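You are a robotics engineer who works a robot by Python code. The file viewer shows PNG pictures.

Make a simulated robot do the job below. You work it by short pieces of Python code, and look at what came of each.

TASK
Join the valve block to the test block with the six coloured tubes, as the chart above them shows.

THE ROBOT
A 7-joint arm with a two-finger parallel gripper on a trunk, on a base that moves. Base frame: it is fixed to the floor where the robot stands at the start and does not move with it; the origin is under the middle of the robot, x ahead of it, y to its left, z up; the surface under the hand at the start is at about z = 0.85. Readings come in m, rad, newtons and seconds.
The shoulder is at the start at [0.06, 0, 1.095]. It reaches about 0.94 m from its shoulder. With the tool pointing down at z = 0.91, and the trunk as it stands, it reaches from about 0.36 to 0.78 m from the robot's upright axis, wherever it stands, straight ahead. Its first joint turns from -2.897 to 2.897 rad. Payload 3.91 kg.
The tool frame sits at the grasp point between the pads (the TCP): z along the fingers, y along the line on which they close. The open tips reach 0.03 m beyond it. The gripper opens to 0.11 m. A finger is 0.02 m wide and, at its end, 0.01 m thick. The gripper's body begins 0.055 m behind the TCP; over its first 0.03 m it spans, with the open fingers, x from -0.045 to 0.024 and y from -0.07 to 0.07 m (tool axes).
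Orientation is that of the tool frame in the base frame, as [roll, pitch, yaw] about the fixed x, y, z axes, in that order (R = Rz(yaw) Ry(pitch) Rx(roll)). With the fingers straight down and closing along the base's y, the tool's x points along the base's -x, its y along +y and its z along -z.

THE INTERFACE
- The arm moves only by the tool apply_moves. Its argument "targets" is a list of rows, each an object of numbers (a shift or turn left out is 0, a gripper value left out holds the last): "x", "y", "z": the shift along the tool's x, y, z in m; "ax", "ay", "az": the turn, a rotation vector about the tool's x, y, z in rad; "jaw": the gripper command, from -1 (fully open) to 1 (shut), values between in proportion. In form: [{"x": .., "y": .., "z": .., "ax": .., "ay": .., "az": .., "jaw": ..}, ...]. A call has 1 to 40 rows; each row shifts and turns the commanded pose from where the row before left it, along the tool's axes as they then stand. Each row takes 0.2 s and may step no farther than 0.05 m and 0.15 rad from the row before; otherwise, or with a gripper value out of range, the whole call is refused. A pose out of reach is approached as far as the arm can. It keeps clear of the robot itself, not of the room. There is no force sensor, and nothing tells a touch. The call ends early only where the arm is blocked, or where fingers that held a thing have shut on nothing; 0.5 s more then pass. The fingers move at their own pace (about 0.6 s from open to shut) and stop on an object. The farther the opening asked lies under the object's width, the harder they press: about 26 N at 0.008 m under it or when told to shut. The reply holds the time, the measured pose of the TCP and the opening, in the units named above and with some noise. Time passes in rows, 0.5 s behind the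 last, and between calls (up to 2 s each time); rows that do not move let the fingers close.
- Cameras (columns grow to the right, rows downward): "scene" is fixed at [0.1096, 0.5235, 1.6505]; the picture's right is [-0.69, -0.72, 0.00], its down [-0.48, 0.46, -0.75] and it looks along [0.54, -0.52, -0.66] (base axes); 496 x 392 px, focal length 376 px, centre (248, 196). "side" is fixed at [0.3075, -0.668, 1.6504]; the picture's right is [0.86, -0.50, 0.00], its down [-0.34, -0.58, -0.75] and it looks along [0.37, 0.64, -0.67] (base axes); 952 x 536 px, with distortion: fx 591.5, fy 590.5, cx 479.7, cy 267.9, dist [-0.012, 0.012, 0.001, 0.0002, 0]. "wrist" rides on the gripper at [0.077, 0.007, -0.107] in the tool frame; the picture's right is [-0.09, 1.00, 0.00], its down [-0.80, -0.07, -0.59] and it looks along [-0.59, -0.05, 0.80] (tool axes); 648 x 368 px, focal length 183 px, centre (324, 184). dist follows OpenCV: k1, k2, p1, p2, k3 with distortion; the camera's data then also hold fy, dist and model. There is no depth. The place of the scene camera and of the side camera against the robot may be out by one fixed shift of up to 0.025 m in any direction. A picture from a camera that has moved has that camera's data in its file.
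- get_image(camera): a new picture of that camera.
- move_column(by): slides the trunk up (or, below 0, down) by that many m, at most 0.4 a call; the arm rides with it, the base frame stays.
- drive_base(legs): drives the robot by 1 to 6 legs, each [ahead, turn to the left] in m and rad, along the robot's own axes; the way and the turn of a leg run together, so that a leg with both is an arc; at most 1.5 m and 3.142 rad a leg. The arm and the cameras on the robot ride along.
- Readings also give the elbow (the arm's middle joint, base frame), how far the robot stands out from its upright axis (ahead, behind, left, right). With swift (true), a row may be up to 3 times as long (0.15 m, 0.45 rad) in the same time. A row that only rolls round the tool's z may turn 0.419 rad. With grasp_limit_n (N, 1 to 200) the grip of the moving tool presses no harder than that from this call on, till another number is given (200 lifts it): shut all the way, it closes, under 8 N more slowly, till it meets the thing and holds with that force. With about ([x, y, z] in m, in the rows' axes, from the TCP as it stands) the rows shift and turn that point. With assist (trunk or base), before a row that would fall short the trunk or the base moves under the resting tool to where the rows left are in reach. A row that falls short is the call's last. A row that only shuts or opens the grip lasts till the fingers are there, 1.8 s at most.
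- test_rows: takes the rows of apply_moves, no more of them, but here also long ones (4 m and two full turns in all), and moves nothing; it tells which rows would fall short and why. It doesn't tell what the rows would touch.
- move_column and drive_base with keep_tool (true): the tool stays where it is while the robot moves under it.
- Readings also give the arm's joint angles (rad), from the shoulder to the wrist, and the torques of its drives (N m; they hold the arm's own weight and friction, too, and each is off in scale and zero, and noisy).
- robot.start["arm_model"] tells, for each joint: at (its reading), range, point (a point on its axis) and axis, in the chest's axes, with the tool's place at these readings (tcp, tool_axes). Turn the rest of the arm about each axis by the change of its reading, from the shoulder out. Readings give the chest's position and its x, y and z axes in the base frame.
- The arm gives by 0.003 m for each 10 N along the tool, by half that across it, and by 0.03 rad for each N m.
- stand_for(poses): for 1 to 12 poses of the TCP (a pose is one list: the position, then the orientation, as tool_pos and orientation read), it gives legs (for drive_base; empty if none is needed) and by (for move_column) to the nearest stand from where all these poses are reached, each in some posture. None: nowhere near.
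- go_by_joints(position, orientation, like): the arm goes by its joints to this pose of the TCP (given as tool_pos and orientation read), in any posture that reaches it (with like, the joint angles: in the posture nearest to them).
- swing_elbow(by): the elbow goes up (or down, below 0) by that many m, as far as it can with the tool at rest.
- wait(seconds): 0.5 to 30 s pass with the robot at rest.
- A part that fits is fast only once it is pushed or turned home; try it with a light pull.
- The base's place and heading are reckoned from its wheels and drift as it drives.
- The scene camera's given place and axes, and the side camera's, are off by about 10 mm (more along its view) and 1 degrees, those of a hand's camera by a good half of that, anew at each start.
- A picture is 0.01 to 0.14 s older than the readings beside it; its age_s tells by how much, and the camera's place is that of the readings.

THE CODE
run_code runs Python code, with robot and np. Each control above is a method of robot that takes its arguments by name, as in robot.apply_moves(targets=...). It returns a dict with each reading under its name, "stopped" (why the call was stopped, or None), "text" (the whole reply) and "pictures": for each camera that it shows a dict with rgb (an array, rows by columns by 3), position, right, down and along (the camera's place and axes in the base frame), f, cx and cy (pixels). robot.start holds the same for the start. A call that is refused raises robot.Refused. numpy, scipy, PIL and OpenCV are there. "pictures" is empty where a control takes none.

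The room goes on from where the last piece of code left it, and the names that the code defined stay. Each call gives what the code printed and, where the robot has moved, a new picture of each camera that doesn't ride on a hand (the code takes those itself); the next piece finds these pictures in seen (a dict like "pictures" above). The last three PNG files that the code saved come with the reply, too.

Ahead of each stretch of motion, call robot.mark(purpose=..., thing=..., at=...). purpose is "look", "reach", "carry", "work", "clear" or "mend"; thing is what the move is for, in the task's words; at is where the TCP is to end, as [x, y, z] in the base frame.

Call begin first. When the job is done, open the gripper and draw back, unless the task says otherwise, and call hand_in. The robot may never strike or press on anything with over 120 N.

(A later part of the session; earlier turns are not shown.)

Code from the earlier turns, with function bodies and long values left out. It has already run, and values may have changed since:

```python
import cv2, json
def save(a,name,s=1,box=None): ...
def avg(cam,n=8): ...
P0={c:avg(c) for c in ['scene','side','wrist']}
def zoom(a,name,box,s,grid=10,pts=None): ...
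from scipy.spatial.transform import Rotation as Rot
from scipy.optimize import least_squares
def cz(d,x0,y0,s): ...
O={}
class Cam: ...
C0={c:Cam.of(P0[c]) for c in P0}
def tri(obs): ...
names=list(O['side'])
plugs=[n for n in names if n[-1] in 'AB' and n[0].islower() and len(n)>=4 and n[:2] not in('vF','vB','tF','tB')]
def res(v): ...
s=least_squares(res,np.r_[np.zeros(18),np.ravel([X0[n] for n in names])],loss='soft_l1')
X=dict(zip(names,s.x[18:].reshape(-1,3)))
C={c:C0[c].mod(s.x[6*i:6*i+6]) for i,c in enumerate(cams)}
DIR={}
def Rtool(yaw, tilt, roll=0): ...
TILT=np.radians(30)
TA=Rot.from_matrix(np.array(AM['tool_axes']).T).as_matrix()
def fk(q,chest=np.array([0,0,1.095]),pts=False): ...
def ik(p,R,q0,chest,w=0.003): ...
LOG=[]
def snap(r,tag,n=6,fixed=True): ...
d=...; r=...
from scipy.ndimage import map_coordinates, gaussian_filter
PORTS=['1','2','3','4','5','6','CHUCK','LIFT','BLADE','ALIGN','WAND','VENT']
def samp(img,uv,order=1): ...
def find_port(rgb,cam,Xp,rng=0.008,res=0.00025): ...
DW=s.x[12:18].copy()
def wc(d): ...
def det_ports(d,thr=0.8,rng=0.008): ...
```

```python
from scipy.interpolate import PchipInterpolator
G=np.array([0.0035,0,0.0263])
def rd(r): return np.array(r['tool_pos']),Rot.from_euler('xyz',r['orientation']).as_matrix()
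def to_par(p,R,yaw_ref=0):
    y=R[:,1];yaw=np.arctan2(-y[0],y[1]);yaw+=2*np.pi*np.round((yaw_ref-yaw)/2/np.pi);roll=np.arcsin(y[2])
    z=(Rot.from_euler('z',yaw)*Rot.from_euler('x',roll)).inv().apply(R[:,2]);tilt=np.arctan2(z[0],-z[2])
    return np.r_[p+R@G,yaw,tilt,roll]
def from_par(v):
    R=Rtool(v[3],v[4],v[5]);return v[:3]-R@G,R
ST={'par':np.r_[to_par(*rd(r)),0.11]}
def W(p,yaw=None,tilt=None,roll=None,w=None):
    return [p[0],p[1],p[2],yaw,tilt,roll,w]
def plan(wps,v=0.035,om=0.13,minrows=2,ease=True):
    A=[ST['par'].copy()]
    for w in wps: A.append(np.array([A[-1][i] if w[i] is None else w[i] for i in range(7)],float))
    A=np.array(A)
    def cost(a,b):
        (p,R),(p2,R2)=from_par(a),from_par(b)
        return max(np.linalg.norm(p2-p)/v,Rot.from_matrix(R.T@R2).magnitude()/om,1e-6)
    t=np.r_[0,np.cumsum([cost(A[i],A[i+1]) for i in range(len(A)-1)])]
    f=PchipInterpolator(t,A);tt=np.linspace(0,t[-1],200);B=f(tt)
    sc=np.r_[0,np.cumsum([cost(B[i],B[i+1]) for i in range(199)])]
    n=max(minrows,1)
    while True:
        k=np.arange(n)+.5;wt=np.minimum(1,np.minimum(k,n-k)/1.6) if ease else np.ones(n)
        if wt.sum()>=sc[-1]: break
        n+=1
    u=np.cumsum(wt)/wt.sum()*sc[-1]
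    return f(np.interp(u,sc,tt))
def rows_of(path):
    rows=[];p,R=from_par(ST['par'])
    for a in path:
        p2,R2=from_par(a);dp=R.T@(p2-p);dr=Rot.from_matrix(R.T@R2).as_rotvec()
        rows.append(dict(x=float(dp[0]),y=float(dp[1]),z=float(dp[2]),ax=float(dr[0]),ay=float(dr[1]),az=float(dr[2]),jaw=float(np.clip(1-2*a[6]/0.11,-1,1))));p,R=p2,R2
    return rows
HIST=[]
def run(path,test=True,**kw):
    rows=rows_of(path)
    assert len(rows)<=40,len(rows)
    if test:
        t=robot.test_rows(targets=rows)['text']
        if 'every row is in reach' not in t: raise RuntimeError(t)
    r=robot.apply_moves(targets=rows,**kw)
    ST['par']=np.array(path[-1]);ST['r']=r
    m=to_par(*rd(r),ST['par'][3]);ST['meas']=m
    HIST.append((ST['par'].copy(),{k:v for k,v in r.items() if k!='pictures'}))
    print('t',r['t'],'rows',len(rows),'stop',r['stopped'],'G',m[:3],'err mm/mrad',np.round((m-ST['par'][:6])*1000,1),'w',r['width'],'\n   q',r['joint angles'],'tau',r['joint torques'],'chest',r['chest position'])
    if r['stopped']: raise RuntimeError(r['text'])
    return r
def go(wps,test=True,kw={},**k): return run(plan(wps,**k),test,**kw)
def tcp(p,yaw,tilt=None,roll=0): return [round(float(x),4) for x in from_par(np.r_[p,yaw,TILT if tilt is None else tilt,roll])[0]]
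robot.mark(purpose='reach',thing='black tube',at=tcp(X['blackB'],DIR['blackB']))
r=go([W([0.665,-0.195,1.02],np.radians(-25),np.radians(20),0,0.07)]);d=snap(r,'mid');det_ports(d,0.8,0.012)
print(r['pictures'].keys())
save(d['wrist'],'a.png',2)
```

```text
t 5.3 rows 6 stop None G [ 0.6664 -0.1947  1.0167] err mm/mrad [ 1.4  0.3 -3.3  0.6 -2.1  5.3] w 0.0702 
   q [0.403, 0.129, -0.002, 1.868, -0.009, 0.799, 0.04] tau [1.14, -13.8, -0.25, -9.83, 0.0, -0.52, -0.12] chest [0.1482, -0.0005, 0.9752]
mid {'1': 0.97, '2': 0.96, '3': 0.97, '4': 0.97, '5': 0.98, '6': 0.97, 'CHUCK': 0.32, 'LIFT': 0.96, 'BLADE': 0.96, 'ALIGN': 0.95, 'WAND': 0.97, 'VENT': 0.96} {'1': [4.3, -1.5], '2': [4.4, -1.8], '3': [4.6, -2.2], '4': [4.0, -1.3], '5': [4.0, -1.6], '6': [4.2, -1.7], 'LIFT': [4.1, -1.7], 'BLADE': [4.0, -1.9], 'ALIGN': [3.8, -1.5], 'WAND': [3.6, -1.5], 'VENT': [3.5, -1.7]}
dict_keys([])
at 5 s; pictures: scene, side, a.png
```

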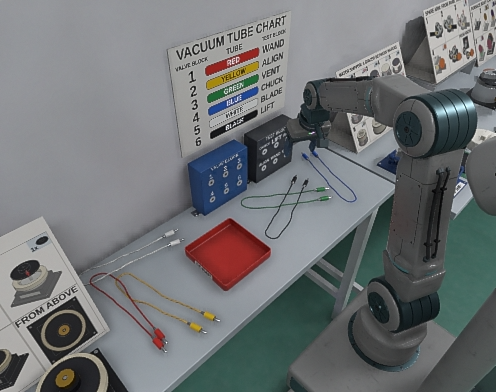

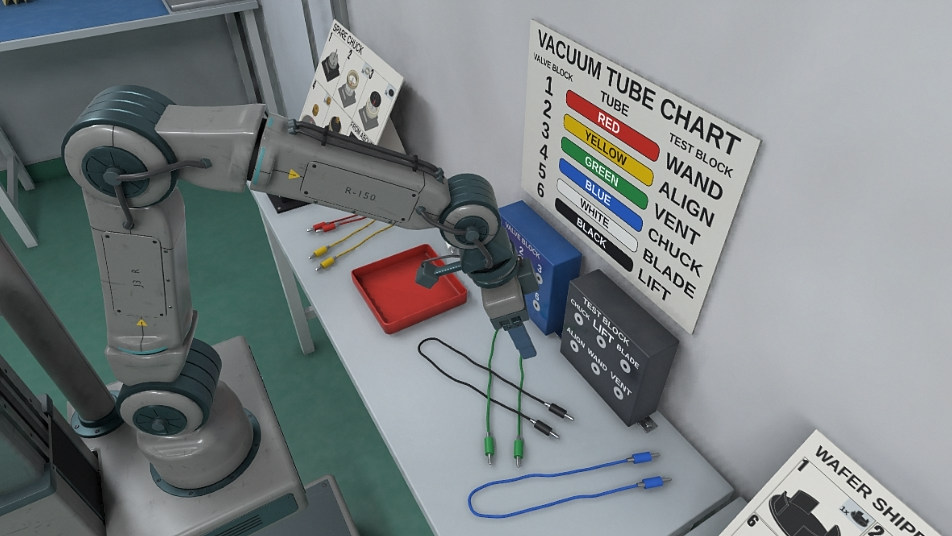

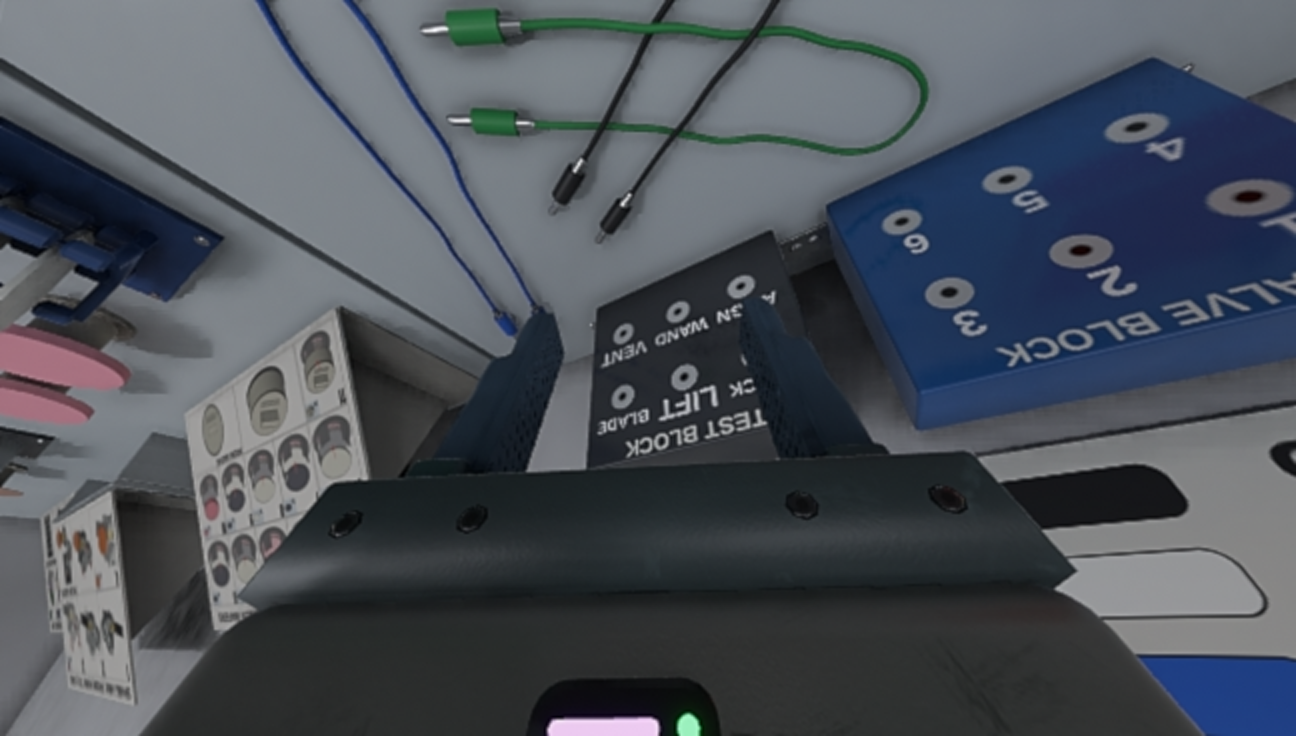

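```python
PL=dict(r=0.0074,L=0.028,pr=0.003,pl=0.0155)
def udir(yaw,pitch=0): return np.array([np.cos(yaw)*np.cos(pitch),np.sin(yaw)*np.cos(pitch),np.sin(pitch)])
def plug_edges(cam,c,a,PLx=None):
    q=PLx or PL;r,L,pr,pl=q['r'],q['L'],q['pr'],q['pl']
    v=cam.p-c;vp=v-(v@a)*a;D=np.linalg.norm(vp);e1=vp/D;e2=np.cross(a,e1)
    pts=[];tan=[];kind=[];ins=[]
    for sg in(1,-1):
        ph=np.arccos(r/D);n=np.cos(ph)*e1+sg*np.sin(ph)*e2
        for t in np.linspace(-.4,.4,9): pts.append(c+t*L*a+r*n);tan.append(a);kind.append(0);ins.append(c+t*L*a)
        ph=np.arccos(pr/D);n=np.cos(ph)*e1+sg*np.sin(ph)*e2
        hid=max(0.002,-(v@a-L/2)/D*np.sqrt(r*r-pr*pr)+0.001)
        for t in np.linspace(0.003,pl-pr,4): pts.append(c+(L/2+t)*a+pr*n);tan.append(a);kind.append(3 if t>hid else -1);ins.append(c+(L/2+t)*a)
    for end in(1,-1):
        facing=(v-end*L/2*a)@(end*a)>0
        for ph in np.radians([-65,-50,-35,-18,0,18,35,50,65]):
            sgn=-1 if facing else 1
            n=sgn*np.cos(ph)*e1+np.sin(ph)*e2
            pts.append(c+end*L/2*a+r*n);tan.append(np.cross(a,n));ins.append(c)
            kind.append(-1 if facing and abs(ph)<0.7 else (1 if end==1 else 2))
    cs=c+(L/2+pl-pr)*a;w=cam.p-cs;w/=np.linalg.norm(w);b1=a-(a@w)*w;b1/=np.linalg.norm(b1);b2=np.cross(w,b1)
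    for ph in np.radians([-60,-30,0,30,60]):
        n=np.cos(ph)*b1+np.sin(ph)*b2;pts.append(cs+pr*n);tan.append(np.cross(w,n));kind.append(4);ins.append(cs)
    pts=np.array(pts);uv=cam.proj(pts);t=cam.proj(pts+1e-4*np.array(tan))-uv;t/=np.linalg.norm(t,axis=1)[:,None]
    n=np.stack([t[:,1],-t[:,0]],1);n*=np.sign(((uv-cam.proj(np.array(ins)))*n).sum(1))[:,None]
    return uv,n,np.array(kind)
def cmap(rgb,col):
    R,Gc,B=[rgb[...,i].astype(np.float32) for i in range(3)];S=R+Gc+B+20
    return {'red':(R-(Gc+B)/2)/S*200,'green':(Gc-(R+B)/2)/S*250,'blue':(B-R)/S*200,'yellow':((R+Gc)/2-B)/S*250,'white':(R+Gc)/2+3*(R-B),'black':-S/3}[col]
def fit_plug(views,col,c0,yaw0,pitch0=0,sig=(0.02,0.02,0.0002,1,0.01),srch=(5,3,2,1.5),dims=False,kinds=(0,1,2,3,4)):
    x0=np.r_[c0,yaw0,pitch0,PL['r'],PL['L'],PL['pr'],PL['pl']];x=x0.copy()
    sg=np.r_[sig,[0.002 if dims else 1e-6]*4]
    maps=[(cmap(im,col),im.astype(np.float32).mean(2)) for im,cam in views]
    def E(x,cam): return plug_edges(cam,x[:3],udir(x[3],x[4]),dict(r=x[5],L=x[6],pr=x[7],pl=x[8]))
    for sr in srch:
        T=[]
        for (im,cam),(m,g) in zip(views,maps):
            uv,n,k=E(x,cam);ss=np.arange(-sr,sr+.01,0.1);Pp=uv[:,None]+ss[None,:,None]*n[:,None]
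            gr=samp(m,Pp-.6*n[:,None],3)-samp(m,Pp+.6*n[:,None],3)
            g2=np.abs(samp(g,Pp-.6*n[:,None],3)-samp(g,Pp+.6*n[:,None],3))
            gr[k>=3]=g2[k>=3];j=gr.argmax(1);st=gr.max(1)
            w=np.clip(st/15,0,1)*(j>0)*(j<len(ss)-1)*np.isin(k,kinds)*np.where(k>=3,0.6 if sr<=2 else 0,1)
            T.append((Pp[np.arange(len(j)),j],n,w))
        def f(x): return np.concatenate([((E(x,cam)[0]-t)*n).sum(1)*w/0.3 for (im,cam),(t,n,w) in zip(views,T)])
        def ff(x):
            e=f(x);return np.r_[np.sign(e)*np.sqrt(2*(np.sqrt(1+e*e)-1)),(x-x0)/sg]
        x=least_squares(ff,x,x_scale=np.minimum(sg,[.01]*3+[.3]*2+[.002]*4)).x
    return x,np.sqrt(np.mean(f(x)**2))*0.3
def show_plug(im,cam,x,half=24,s=12,extra=None):
    uv,n,k=plug_edges(cam,x[:3],udir(x[3],x[4]),dict(r=x[5],L=x[6],pr=x[7],pl=x[8]) if len(x)>5 else None)
    c=np.round(cam.proj(x[:3]+0.005*udir(x[3],x[4]))).astype(int);pad=200
    im=cv2.copyMakeBorder(im,pad,pad,pad,pad,cv2.BORDER_CONSTANT);x0,y0=c-half
    z=im[y0+pad:y0+pad+2*half,x0+pad:x0+pad+2*half].astype(np.float32)
    z=(255*np.clip(z/max(np.percentile(z,99),60),0,1)**0.75).astype(np.uint8)
    z=cv2.resize(z,None,fx=s,fy=s,interpolation=cv2.INTER_CUBIC).copy()
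    for p,kk in zip(uv,k):
        if kk>=0: cv2.circle(z,(int((p[0]-x0)*s),int((p[1]-y0)*s)),2,(255,0,255),-1)
    for p in (extra if extra is not None else []): cv2.drawMarker(z,(int((p[0]-x0)*s),int((p[1]-y0)*s)),(0,255,255),cv2.MARKER_CROSS,12,1)
    return z
Z=[]
for l in LOG:
    for n in ['blackA','blackB','greenA','greenB']+(['whiteA','whiteB'] if l['tag']!='mid' else []):
        cam=wc(l);c0=X[n]
        if l['tag']=='mid': c0=cam.hit(np.array({'blackA':(568,185),'blackB':(615,218),'greenA':(474,27),'greenB':(495,122)}[n])/2,X[n][2])
        x,e=fit_plug([(l['wrist']['rgb'],cam)],n[:-1],c0,DIR[n],srch=(2.5,2,1.5),dims=l['tag']=='mid');l['obs'][n]=cam.proj(x[:3]);print(l['tag'],n,x,round(np.degrees(x[3]),1),round(e,2))
        if l['tag']=='mid': Z.append(show_plug(l['wrist']['rgb'],cam,x,30,10))
save(np.vstack([np.hstack(Z[:2]),np.hstack(Z[2:])]),'a.png')
for c in ['side','scene']:
    for n in PORTS:
        uv,sc=find_port(P0[c]['rgb'],C[c],X[n]);
        if sc>0.85:O[c][n]=uv
START={'tag':'start','wrist':P0['wrist'],'obs':O['wrist']}
DS=s.x[:12].copy()
def BA(verbose=True,extra=None):
    global X,DW,DS,C
    V=[START]+[l for l in LOG if len(l.get('obs',{}))>=2];nv=len(V);cm0=[Cam.of(l['wrist']) for l in V]
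    idx={n:i for i,n in enumerate(names)}
    OB=[([idx[n] for n in o],np.array(list(o.values())),np.array([0.12 if n in PORTS else 0.3 for n in o])[:,None]) for o in [O['scene'],O['side']]+[l['obs'] for l in V]]
    def res(v,split=False):
        r=[];XX=v[18+6*nv:].reshape(-1,3);Xd=dict(zip(names,XX))
        for i,c in enumerate(['scene','side']):
            d=v[6*i:6*i+6];ii,uv,sg=OB[i];r+=[((C0[c].mod(d).proj(XX[ii])-uv)/sg).ravel()]
        for k in range(nv):
            e=v[18+6*k:24+6*k];ii,uv,sg=OB[2+k];r+=[((cm0[k].mod(e).mod(v[12:18]).proj(XX[ii])-uv)/sg).ravel()]
        if split: return r
        r=[np.sign(e)*np.sqrt(8*(np.sqrt(1+e*e/4)-1)) for e in r]
        r+=[v[:18]/np.array(([0.018]*3+[0.015]*3)*2+[0.005]*3+[0.008]*3)]
        r+=[v[18:18+6*nv]/np.array([0.002]*3+[0.004]*3+([0.0004]*3+[0.0012]*3)*(nv-1))]
        zp=np.array([Xd[n][2] for n in plugs]);r+=[(zp-zp.mean())/0.0004]
        r+=[np.ravel([(Xd[a][:2]-Xd[b][:2])/0.0001 for a,b in [('1','4'),('2','5'),('3','6'),('CHUCK','ALIGN'),('LIFT','WAND'),('BLADE','VENT')]])]
        for row in (['1','2','3','CHUCK','LIFT','BLADE'],['4','5','6','ALIGN','WAND','VENT']):
            z=np.array([Xd[n] for n in row]);r+=[(z[:,2]-z[:,2].mean())/0.00015,(z[0]+z[2]-2*z[1])/0.0001,(z[3]+z[5]-2*z[4])/0.0001]
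        if extra: r+=[extra(v[12:18])]
        return np.concatenate(r)
    s=least_squares(res,np.r_[DS,DW,np.ravel([l.get('e',np.zeros(6)) for l in V]),np.ravel([X[n] for n in names])],x_scale=0.001)
    v=s.x;DS=v[:12];DW=v[12:18];X=dict(zip(names,v[18+6*nv:].reshape(-1,3)))
    for k,l in enumerate(V): l['e']=v[18+6*k:24+6*k]
    C={c:C0[c].mod(DS[6*i:6*i+6]) for i,c in enumerate(['scene','side'])}
    sd=np.sqrt(np.diag(np.linalg.inv(s.jac.T@s.jac)))
    print('cost',s.cost,'DW',DW,'sd',sd[12:18],'sdX',sd[18+6*nv:21+6*nv])
    if verbose:
        print([round(float(np.sqrt(np.mean(e**2))),2) for e in res(v,True)])
        for l in V: print(l['tag'],np.round(l['e']*1000,1))
        for n in PORTS+plugs+['vFBL','tFBR','tFTL']: print(n,X[n])
BA()
```

```text
drive blackA [ 0.6593 -0.2569  0.8731 -1.1561  0.0016  0.0074  0.028   0.003   0.0155] -66.2 0.51
drive blackB [ 0.696  -0.2422  0.8731 -1.1416  0.0015  0.0074  0.028   0.003   0.0155] -65.4 0.36
drive greenA [ 0.5746 -0.2424  0.873  -2.0634 -0.0017  0.0074  0.028   0.003   0.0155] -118.2 0.53
drive greenB [ 0.6093 -0.2682  0.8726 -2.1607 -0.0005  0.0074  0.028   0.003   0.0155] -123.8 0.49
drive whiteA [ 0.743   0.1957  0.8732 -1.8634  0.0018  0.0074  0.028   0.003   0.0155] -106.8 0.41
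drive whiteB [ 0.7816  0.1879  0.8734 -1.7502  0.0014  0.0074  0.028   0.003   0.0155] -100.3 0.4
col blackA [ 0.6587 -0.2563  0.8731 -1.1358  0.0013  0.0074  0.028   0.003   0.0155] -65.1 0.44
col blackB [ 0.6955 -0.2421  0.8731 -1.1419  0.0018  0.0074  0.028   0.003   0.0155] -65.4 0.45
col greenA [ 0.5744 -0.2431  0.8729 -2.1343 -0.0016  0.0074  0.028   0.003   0.0155] -122.3 0.59
col greenB [ 0.6083 -0.2681  0.8726 -2.2195  0.0011  0.0074  0.028   0.003   0.0155] -127.2 0.53
col whiteA [ 0.7411  0.192   0.8732 -1.7748  0.0004  0.0074  0.028   0.003   0.0155] -101.7 0.5
col whiteB [ 0.7785  0.1847  0.8734 -1.7149  0.0064  0.0074  0.028   0.003   0.0155] -98.3 0.44
mid blackA [ 0.6589 -0.2522  0.8731 -1.1822 -0.001   0.0062  0.0241  0.0029  0.0161] -67.7 0.13
mid blackB [ 0.6954 -0.2382  0.8731 -1.1542 -0.0008  0.0061  0.024   0.003   0.0161] -66.1 0.14
mid greenA [ 0.5725 -0.2401  0.873  -2.0587 -0.0006  0.0061  0.0263  0.0016  0.0138] -118.0 0.13
mid greenB [ 0.6074 -0.2644  0.8726 -2.1523 -0.0011  0.006   0.0236  0.001   0.0154] -123.3 0.16
cost 89.74582486948421 DW [ 0.0007 -0.0022  0.0035 -0.0041  0.0011 -0.0079] sd [0.0031 0.0028 0.003  0.0017 0.003  0.0031] sdX [0.0019 0.0034 0.0039]
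[0.61, 0.66, 0.7, 1.08, 1.3, 0.86]
start [ 2.3 -0.1  1.5 -0.2 -3.1 -1.5]
drive [-0.1 -0.2  0.   1.4 -0.1 -1.2]
col [ 0.2  0.3 -0.3 -0.6  1.3  0.2]
mid [-0.2 -0.1  0.2 -0.9 -0.9  1. ]
1 [0.7792 0.046  0.9724]
2 [ 0.7799 -0.0088  0.9725]
3 [ 0.7805 -0.0636  0.9725]
4 [0.7792 0.046  0.9078]
5 [ 0.7799 -0.0088  0.9078]
6 [ 0.7805 -0.0635  0.9078]
CHUCK [ 0.7819 -0.1729  0.9726]
LIFT [ 0.7826 -0.2275  0.9725]
BLADE [ 0.7833 -0.2822  0.9725]
ALIGN [ 0.7819 -0.1729  0.9078]
WAND [ 0.7826 -0.2275  0.9078]
VENT [ 0.7833 -0.2822  0.9078]
greenA [ 0.5795 -0.2404  0.8662]
greenB [ 0.6149 -0.2657  0.8659]
blackA [ 0.6672 -0.2539  0.8659]
blackB [ 0.7047 -0.2395  0.8659]
blueA [ 0.7647 -0.3684  0.8659]
blueB [ 0.7514 -0.4059  0.8659]
yellowA [0.5096 0.2809 0.866 ]
yellowB [0.5086 0.3216 0.8659]
redA [0.551  0.3909 0.866 ]
redB [0.5349 0.4056 0.866 ]
whiteA [0.7494 0.2073 0.866 ]
whiteB [0.788  0.1998 0.8662]
vFBL [0.7799 0.079  0.8601]
tFBR [ 0.7857 -0.3164  0.8598]
tFTL [ 0.7831 -0.1393  1.0267]
at 5 s; pictures: a.png
```

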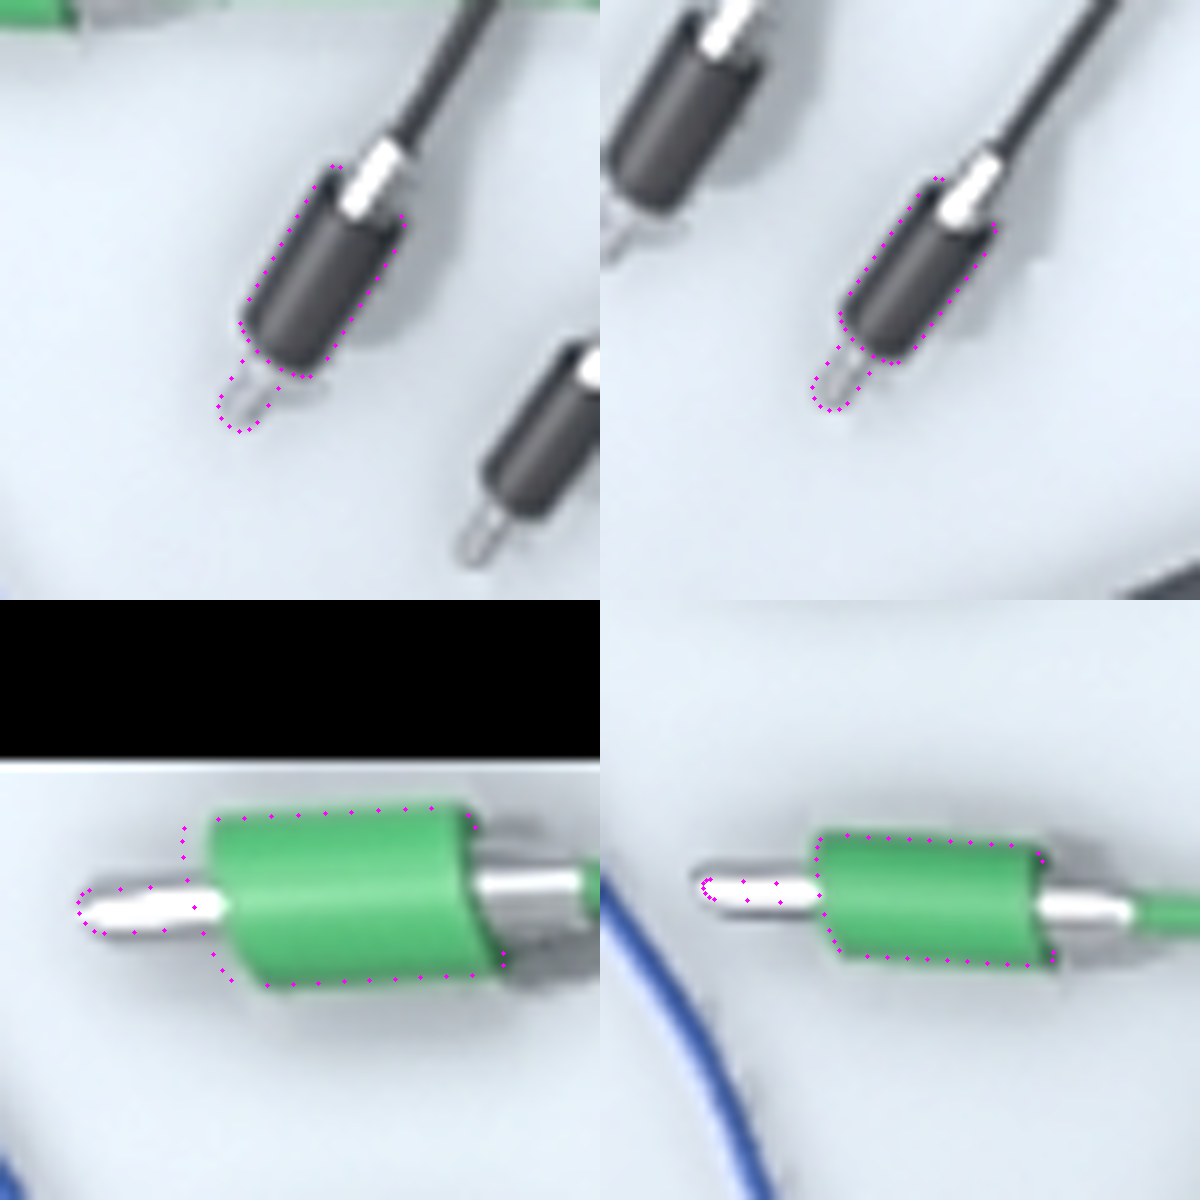

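```python
PL.update(r=0.0064,L=0.025,pr=0.0028,pl=0.016)
Ts=[]
for l,rr in [(START,robot.start)]+[(l,l['r']) for l in LOG]:
    p,R=rd(rr);c=Cam.of(l['wrist']);Ts.append(np.r_[R.T@(c.p-p),Rot.from_matrix(R.T@c.R).as_rotvec()]);print(Ts[-1])
Tm=np.mean(Ts,0);CT0=Cam(Tm[:3],Rot.from_rotvec(Tm[3:]).as_matrix(),182.9,324,184)
def bright(a,g=0.6): return (255*np.clip(a/170.,0,1)**g).astype(np.uint8)
def fcorn(w): return np.array([[x,sg*(w/2+t),0.03] for sg in(1,-1) for x in(.01,-.01) for t in (0,.01)])
CT=CT0.mod(DW)
Z=[]
for l,w in [(START,0.1099),(LOG[2],0.0702)]:
    row=[]
    for sg in(-1,1):
        c=CT.proj([0,sg*w/2,0.02]).astype(int)
        row.append(zoom(bright(l['wrist']['rgb']),None,(c[0]-30,c[1]-30,c[0]+30,c[1]+30),10,pts=CT.proj(fcorn(w))-.5));print(c-30)
    Z.append(np.hstack(row))
save(np.vstack(Z),'a.png')
zoom(bright(START['wrist']['rgb']),'b.png',(110,130,550,320),4,20,pts=CT.proj(np.array([[0.024,y,-0.055] for y in(-.07,-.06,0,.06,.07)]+[[0.01,y,z] for y in(-.055,.055) for z in np.arange(-.03,.031,.01)]))-.5);
```

```text
[ 0.0774  0.0064 -0.1064 -0.4823 -0.5273  1.597 ]
[ 0.0773  0.0069 -0.1064 -0.4825 -0.5265  1.5982]
[ 0.0769  0.0063 -0.1056 -0.4819 -0.5257  1.596 ]
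[ 0.0762  0.0068 -0.1095 -0.4803 -0.5267  1.5969]
[225 143]
[364 134]
[249 142]
[338 136]
at 5 s; pictures: a.png, b.png
```

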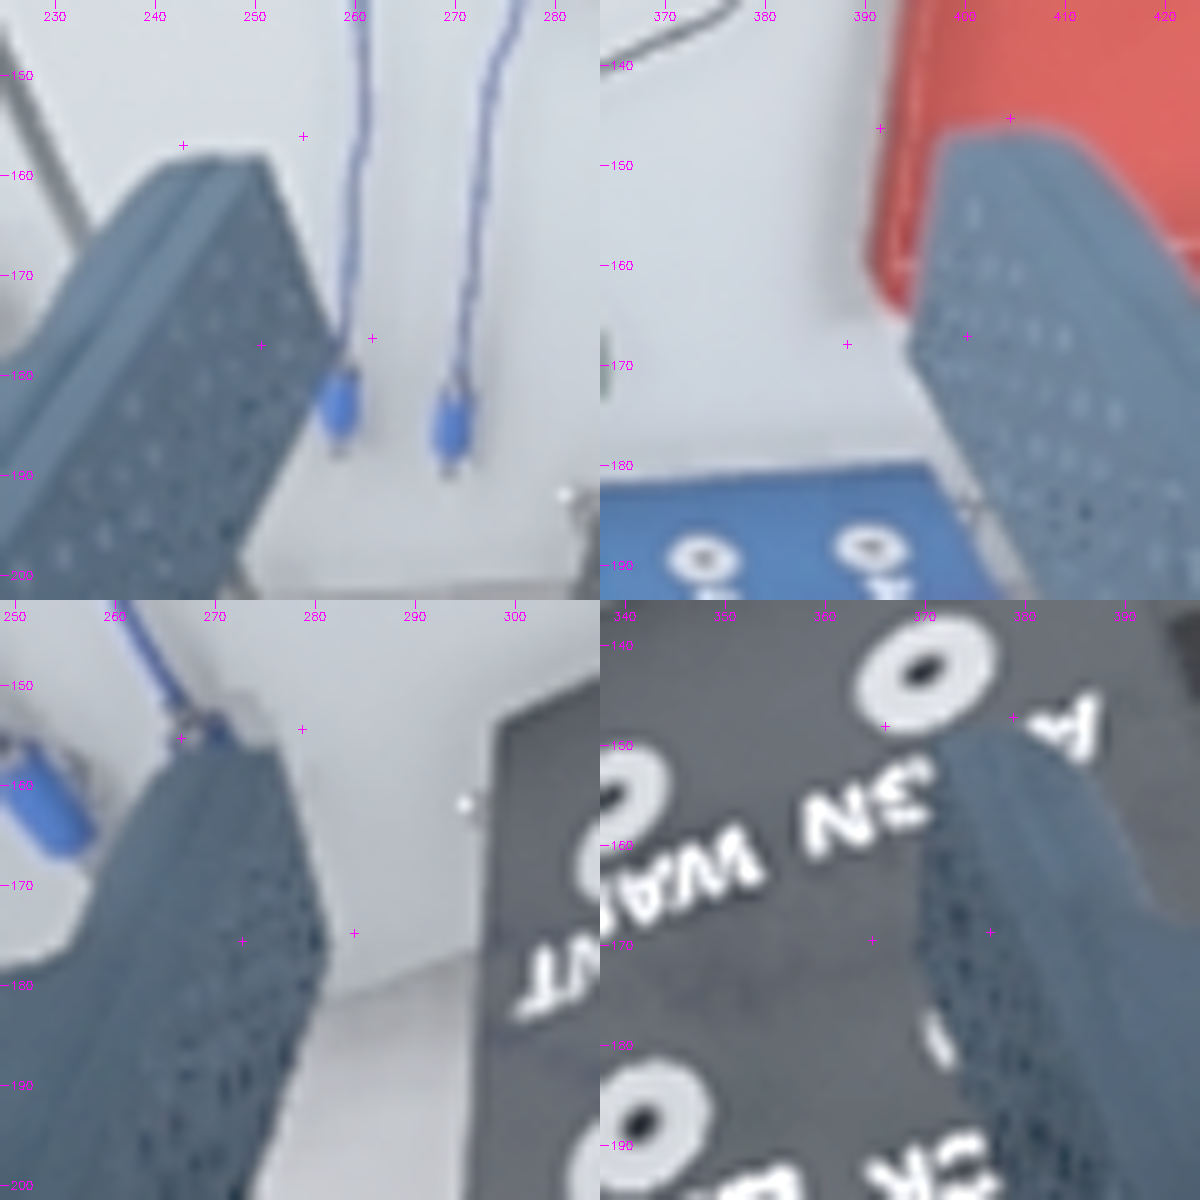

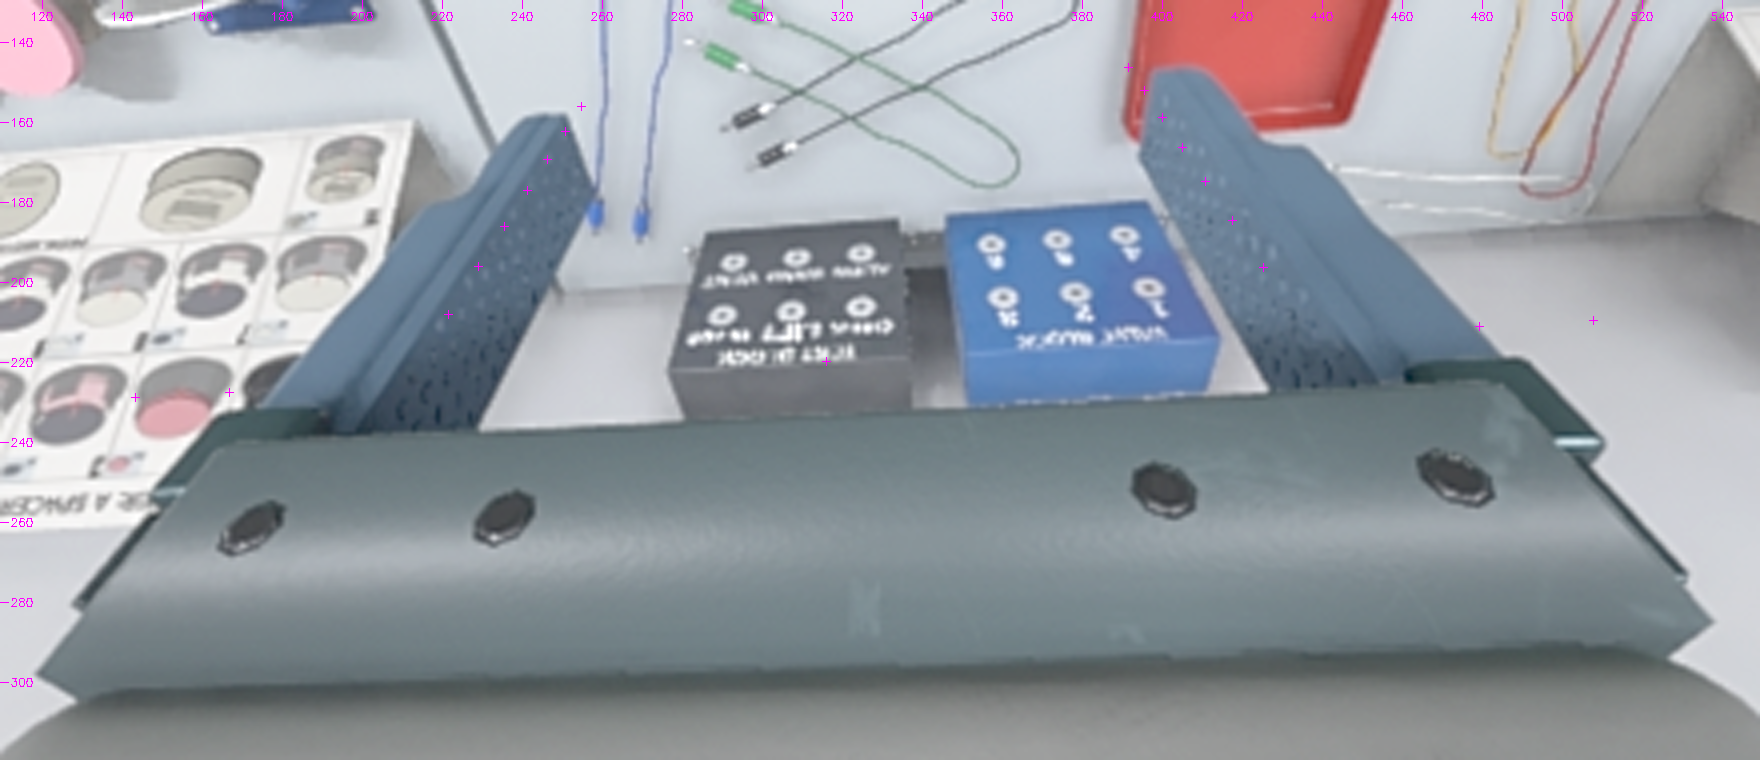

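```python
c=Cam.of(START['wrist']);CT0=Cam([0.0766,0.0067,-0.1067],TA.T@c.R,182.9,324,184)
def tool_of(l):
    c=Cam.of(l['wrist']);R=c.R@CT0.R.T;return c.p-R@CT0.p,R
for l in LOG: print(l['tag'],to_par(*tool_of(l)),to_par(*rd(l['r'])),to_par(*fk(l['r']['joint angles'],np.array([0.148,0,0.975]))))
print(ST['par'])
r=go([W([0.701,-0.237,0.915],np.radians(-66.3),TILT,0,0.03)]);d=snap(r,'hovBlackB');det_ports(d,0.85,0.012)
print(to_par(*tool_of(d))-ST['par'][:6])
save(bright(d['wrist']['rgb']),'a.png',2)
zoom(d['side'],'b.png',(480,300,640,450),7);
```

```text
drive [ 0.6092 -0.1482  1.2569  0.0029 -0.0005 -0.0001] [ 0.6099 -0.1484  1.2572  0.0036 -0.     -0.0006] [ 0.6069 -0.1508  1.1378 -0.001   0.0021 -0.0019]
col [ 0.6082 -0.1492  1.1374  0.0052 -0.0011 -0.0007] [ 0.6086 -0.1489  1.1386  0.0036 -0.     -0.0006] [ 0.6074 -0.1501  1.1383  0.001   0.0003 -0.0009]
mid [ 0.6657 -0.1945  1.0193 -0.436   0.3453  0.0039] [ 0.6664 -0.1947  1.0167 -0.4357  0.347   0.0053] [ 0.663  -0.1966  1.0179 -0.4389  0.3455  0.0051]
[ 0.665  -0.195   1.02   -0.4363  0.3491  0.      0.07  ]
t 7.5 rows 8 stop None G [ 0.7007 -0.2375  0.9137] err mm/mrad [-0.3 -0.5 -1.3 -1.7  3.4 -2.2] w 0.0291 
   q [0.044, 0.393, -0.309, 1.901, -0.524, 0.571, 1.253] tau [0.5, -17.42, -1.86, -8.7, -0.48, -0.32, -0.07] chest [0.148, -0.0005, 0.9752]
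hovBlackB {'CHUCK': 0.96, 'LIFT': 0.44, 'BLADE': 0.28, 'ALIGN': 0.97, 'WAND': 0.97, 'VENT': 0.96} {'CHUCK': [8.5, -7.7], 'ALIGN': [6.8, -6.2], 'WAND': [4.8, -4.4], 'VENT': [3.7, -3.4]}
[ 0.0006 -0.0003 -0.0016  0.      0.0021 -0.002 ]
at 8 s; pictures: scene, side, a.png, b.png
```

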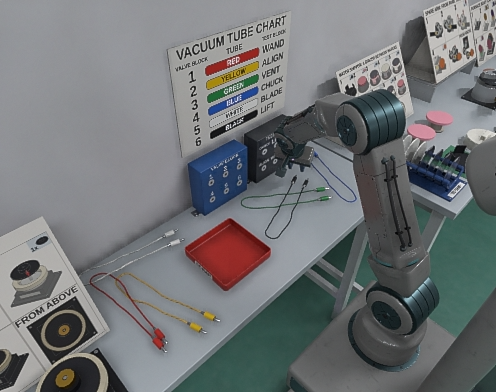

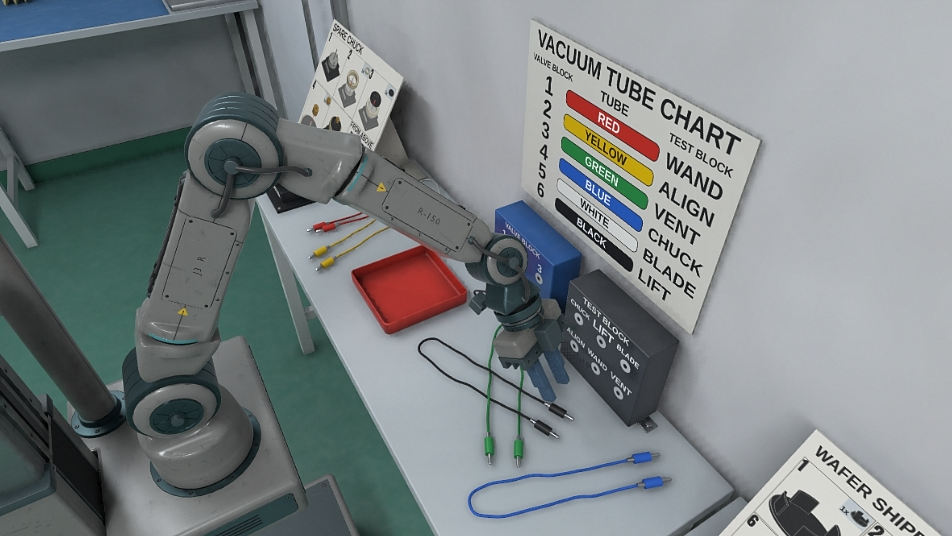

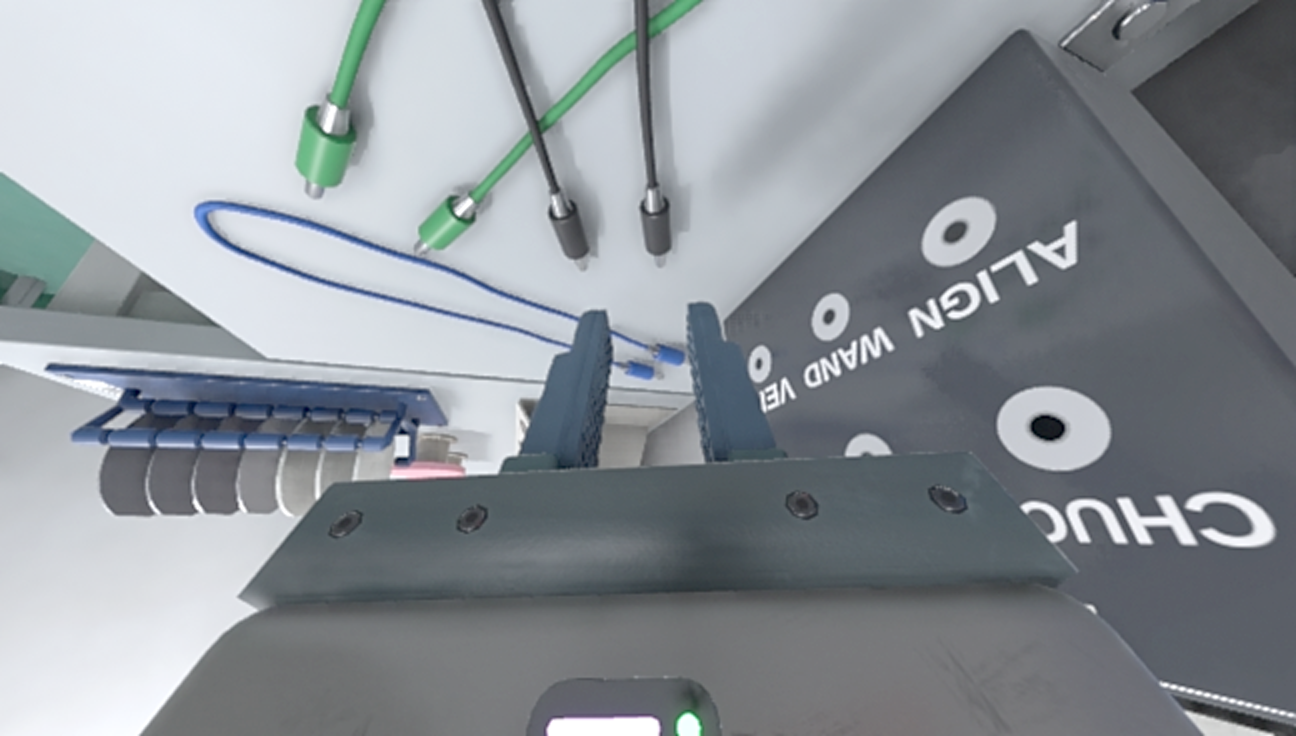

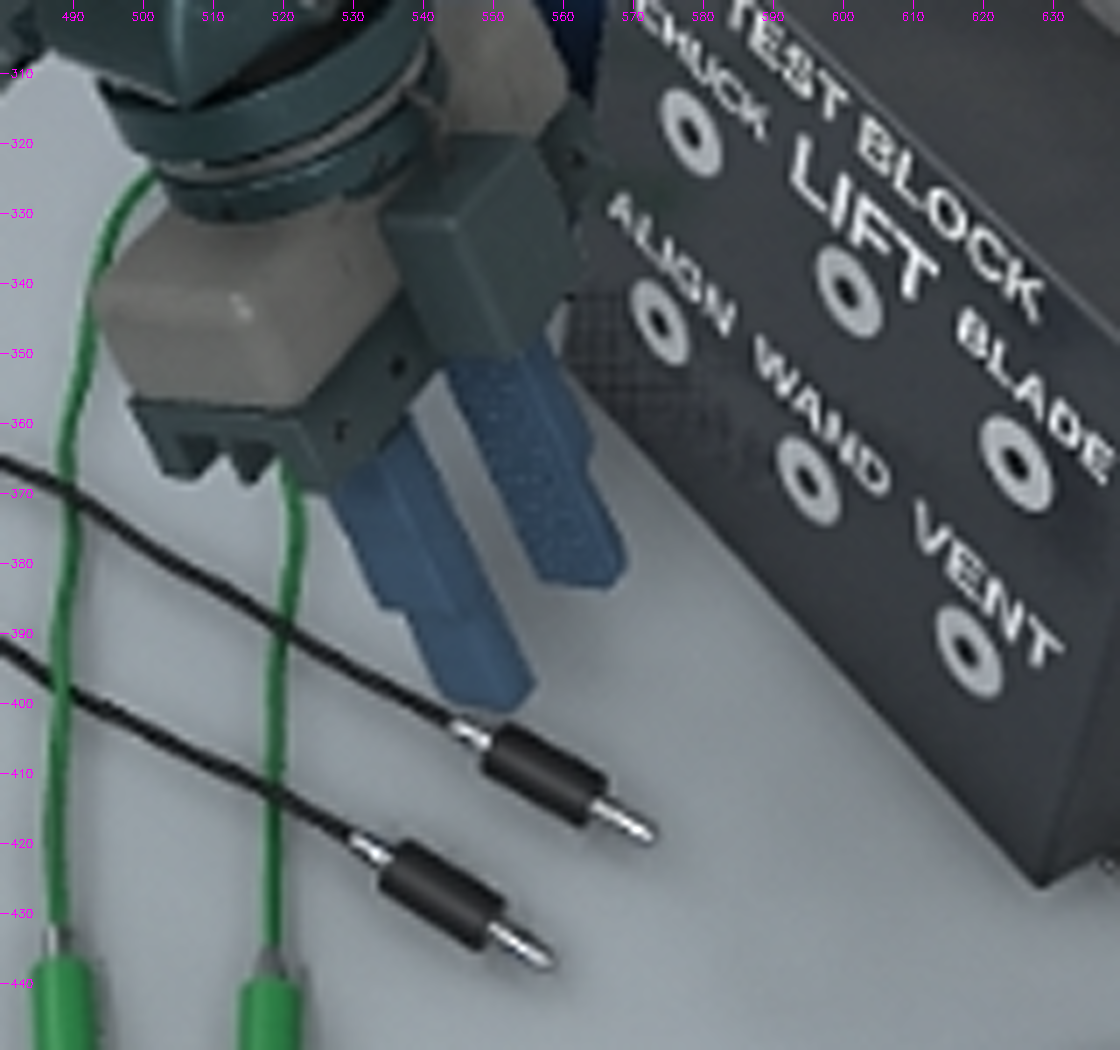

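```python
Z=[]
for l,pp in [(LOG[2],{'blackA':(568,185),'blackB':(615,218),'greenA':(474,27),'greenB':(495,122)}),(d,{'blackA':(569,230),'blackB':(656,226),'greenA':(325,146),'greenB':(446,224),'blueA':(670,355),'blueB':(641,371)})]:
    for n,uv in pp.items():
        cam=wc(l);c0=cam.hit(np.array(uv)/2,X[n][2])
        x,e=fit_plug([(l['wrist']['rgb'],cam)],n[:-1],c0,DIR[n],srch=(3,2,1.5),sig=(.02,.02,.004,1,.01),kinds=(0,1,2));l['obs'][n]=cam.proj(x[:3]);print(l['tag'],n,x[:3],round(np.degrees(x[3]),1),round(e,2))
        if l is d: Z.append(show_plug(l['wrist']['rgb'],cam,x,30,8))
d['obs']['tFBL']=np.array([1021,28])/2
save(np.vstack([np.hstack(Z[:3]),np.hstack(Z[3:])]),'a.png')
BA()
CT=CT0.mod(DW);print(CT.p)
zoom(bright(d['wrist']['rgb']),'b.png',(270,140,380,210),12,pts=CT.proj(fcorn(0.0291))-.5)
p,R=tool_of(d)
zoom(d['side'],'c.png',(525,360,580,415),16,pts=C['side'].proj(fcorn(0.0291)@R.T+p)-.5);
```

```text
mid blackA [ 0.6681 -0.2542  0.8643] -67.3 0.08
mid blackB [ 0.707  -0.2405  0.862 ] -65.7 0.08
mid greenA [ 0.5798 -0.2429  0.8589] -117.5 0.16
mid greenB [ 0.6165 -0.2708  0.8561] -123.3 0.17
hovBlackB blackA [ 0.6711 -0.2518  0.8614] -66.8 0.09
hovBlackB blackB [ 0.7085 -0.2367  0.862 ] -64.8 0.1
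hovBlackB greenA [ 0.5814 -0.2406  0.8589] -116.9 0.2
hovBlackB greenB [ 0.6171 -0.2689  0.8571] -123.3 0.17
hovBlackB blueA [ 0.7736 -0.3785  0.8546] -17.6 0.11
hovBlackB blueB [ 0.7641 -0.4283  0.8499] -19.4 0.24
cost 97.91720269995272 DW [-0.0014 -0.0041  0.0103 -0.0052 -0.001  -0.0069] sd [0.0013 0.0022 0.0017 0.0013 0.0027 0.0026] sdX [0.0014 0.0015 0.0027]
[0.7, 0.7, 0.74, 1.05, 1.26, 0.54, 0.37]
start [ 1.7  0.1  0.8  0.2 -2.1 -1.3]
drive [-0.2 -0.1 -0.2  1.  -0.3 -1.2]
col [ 0.   0.5 -0.3 -1.   1.   0.3]
mid [ 0.3 -1.1  0.6  0.9  0.   0.3]
hovBlackB [-0.2  0.6 -0.1 -1.  -0.5  0.5]
1 [0.7833 0.0431 0.9653]
2 [ 0.7839 -0.0119  0.9654]
3 [ 0.7844 -0.0668  0.9654]
4 [0.7833 0.0431 0.9004]
5 [ 0.7838 -0.0118  0.9005]
6 [ 0.7844 -0.0668  0.9005]
CHUCK [ 0.7856 -0.1765  0.9654]
LIFT [ 0.7862 -0.2314  0.9654]
BLADE [ 0.7868 -0.2863  0.9654]
ALIGN [ 0.7856 -0.1765  0.9005]
WAND [ 0.7862 -0.2314  0.9005]
VENT [ 0.7869 -0.2863  0.9005]
greenA [ 0.5828 -0.2438  0.8582]
greenB [ 0.618  -0.2696  0.8582]
blackA [ 0.6706 -0.2577  0.8582]
blackB [ 0.7083 -0.2433  0.8581]
blueA [ 0.7679 -0.3728  0.858 ]
blueB [ 0.7549 -0.4102  0.858 ]
yellowA [0.5131 0.2793 0.8581]
yellowB [0.5121 0.3203 0.8581]
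redA [0.5549 0.3898 0.8582]
redB [0.5387 0.4045 0.8582]
whiteA [0.7539 0.2049 0.8582]
whiteB [0.7926 0.1974 0.8583]
vFBL [0.7841 0.0763 0.8525]
tFBR [ 0.7893 -0.3205  0.8522]
tFTL [ 0.7869 -0.1428  1.0198]
[ 0.0739  0.0051 -0.096 ]
at 8 s; pictures: a.png, b.png, c.png
```

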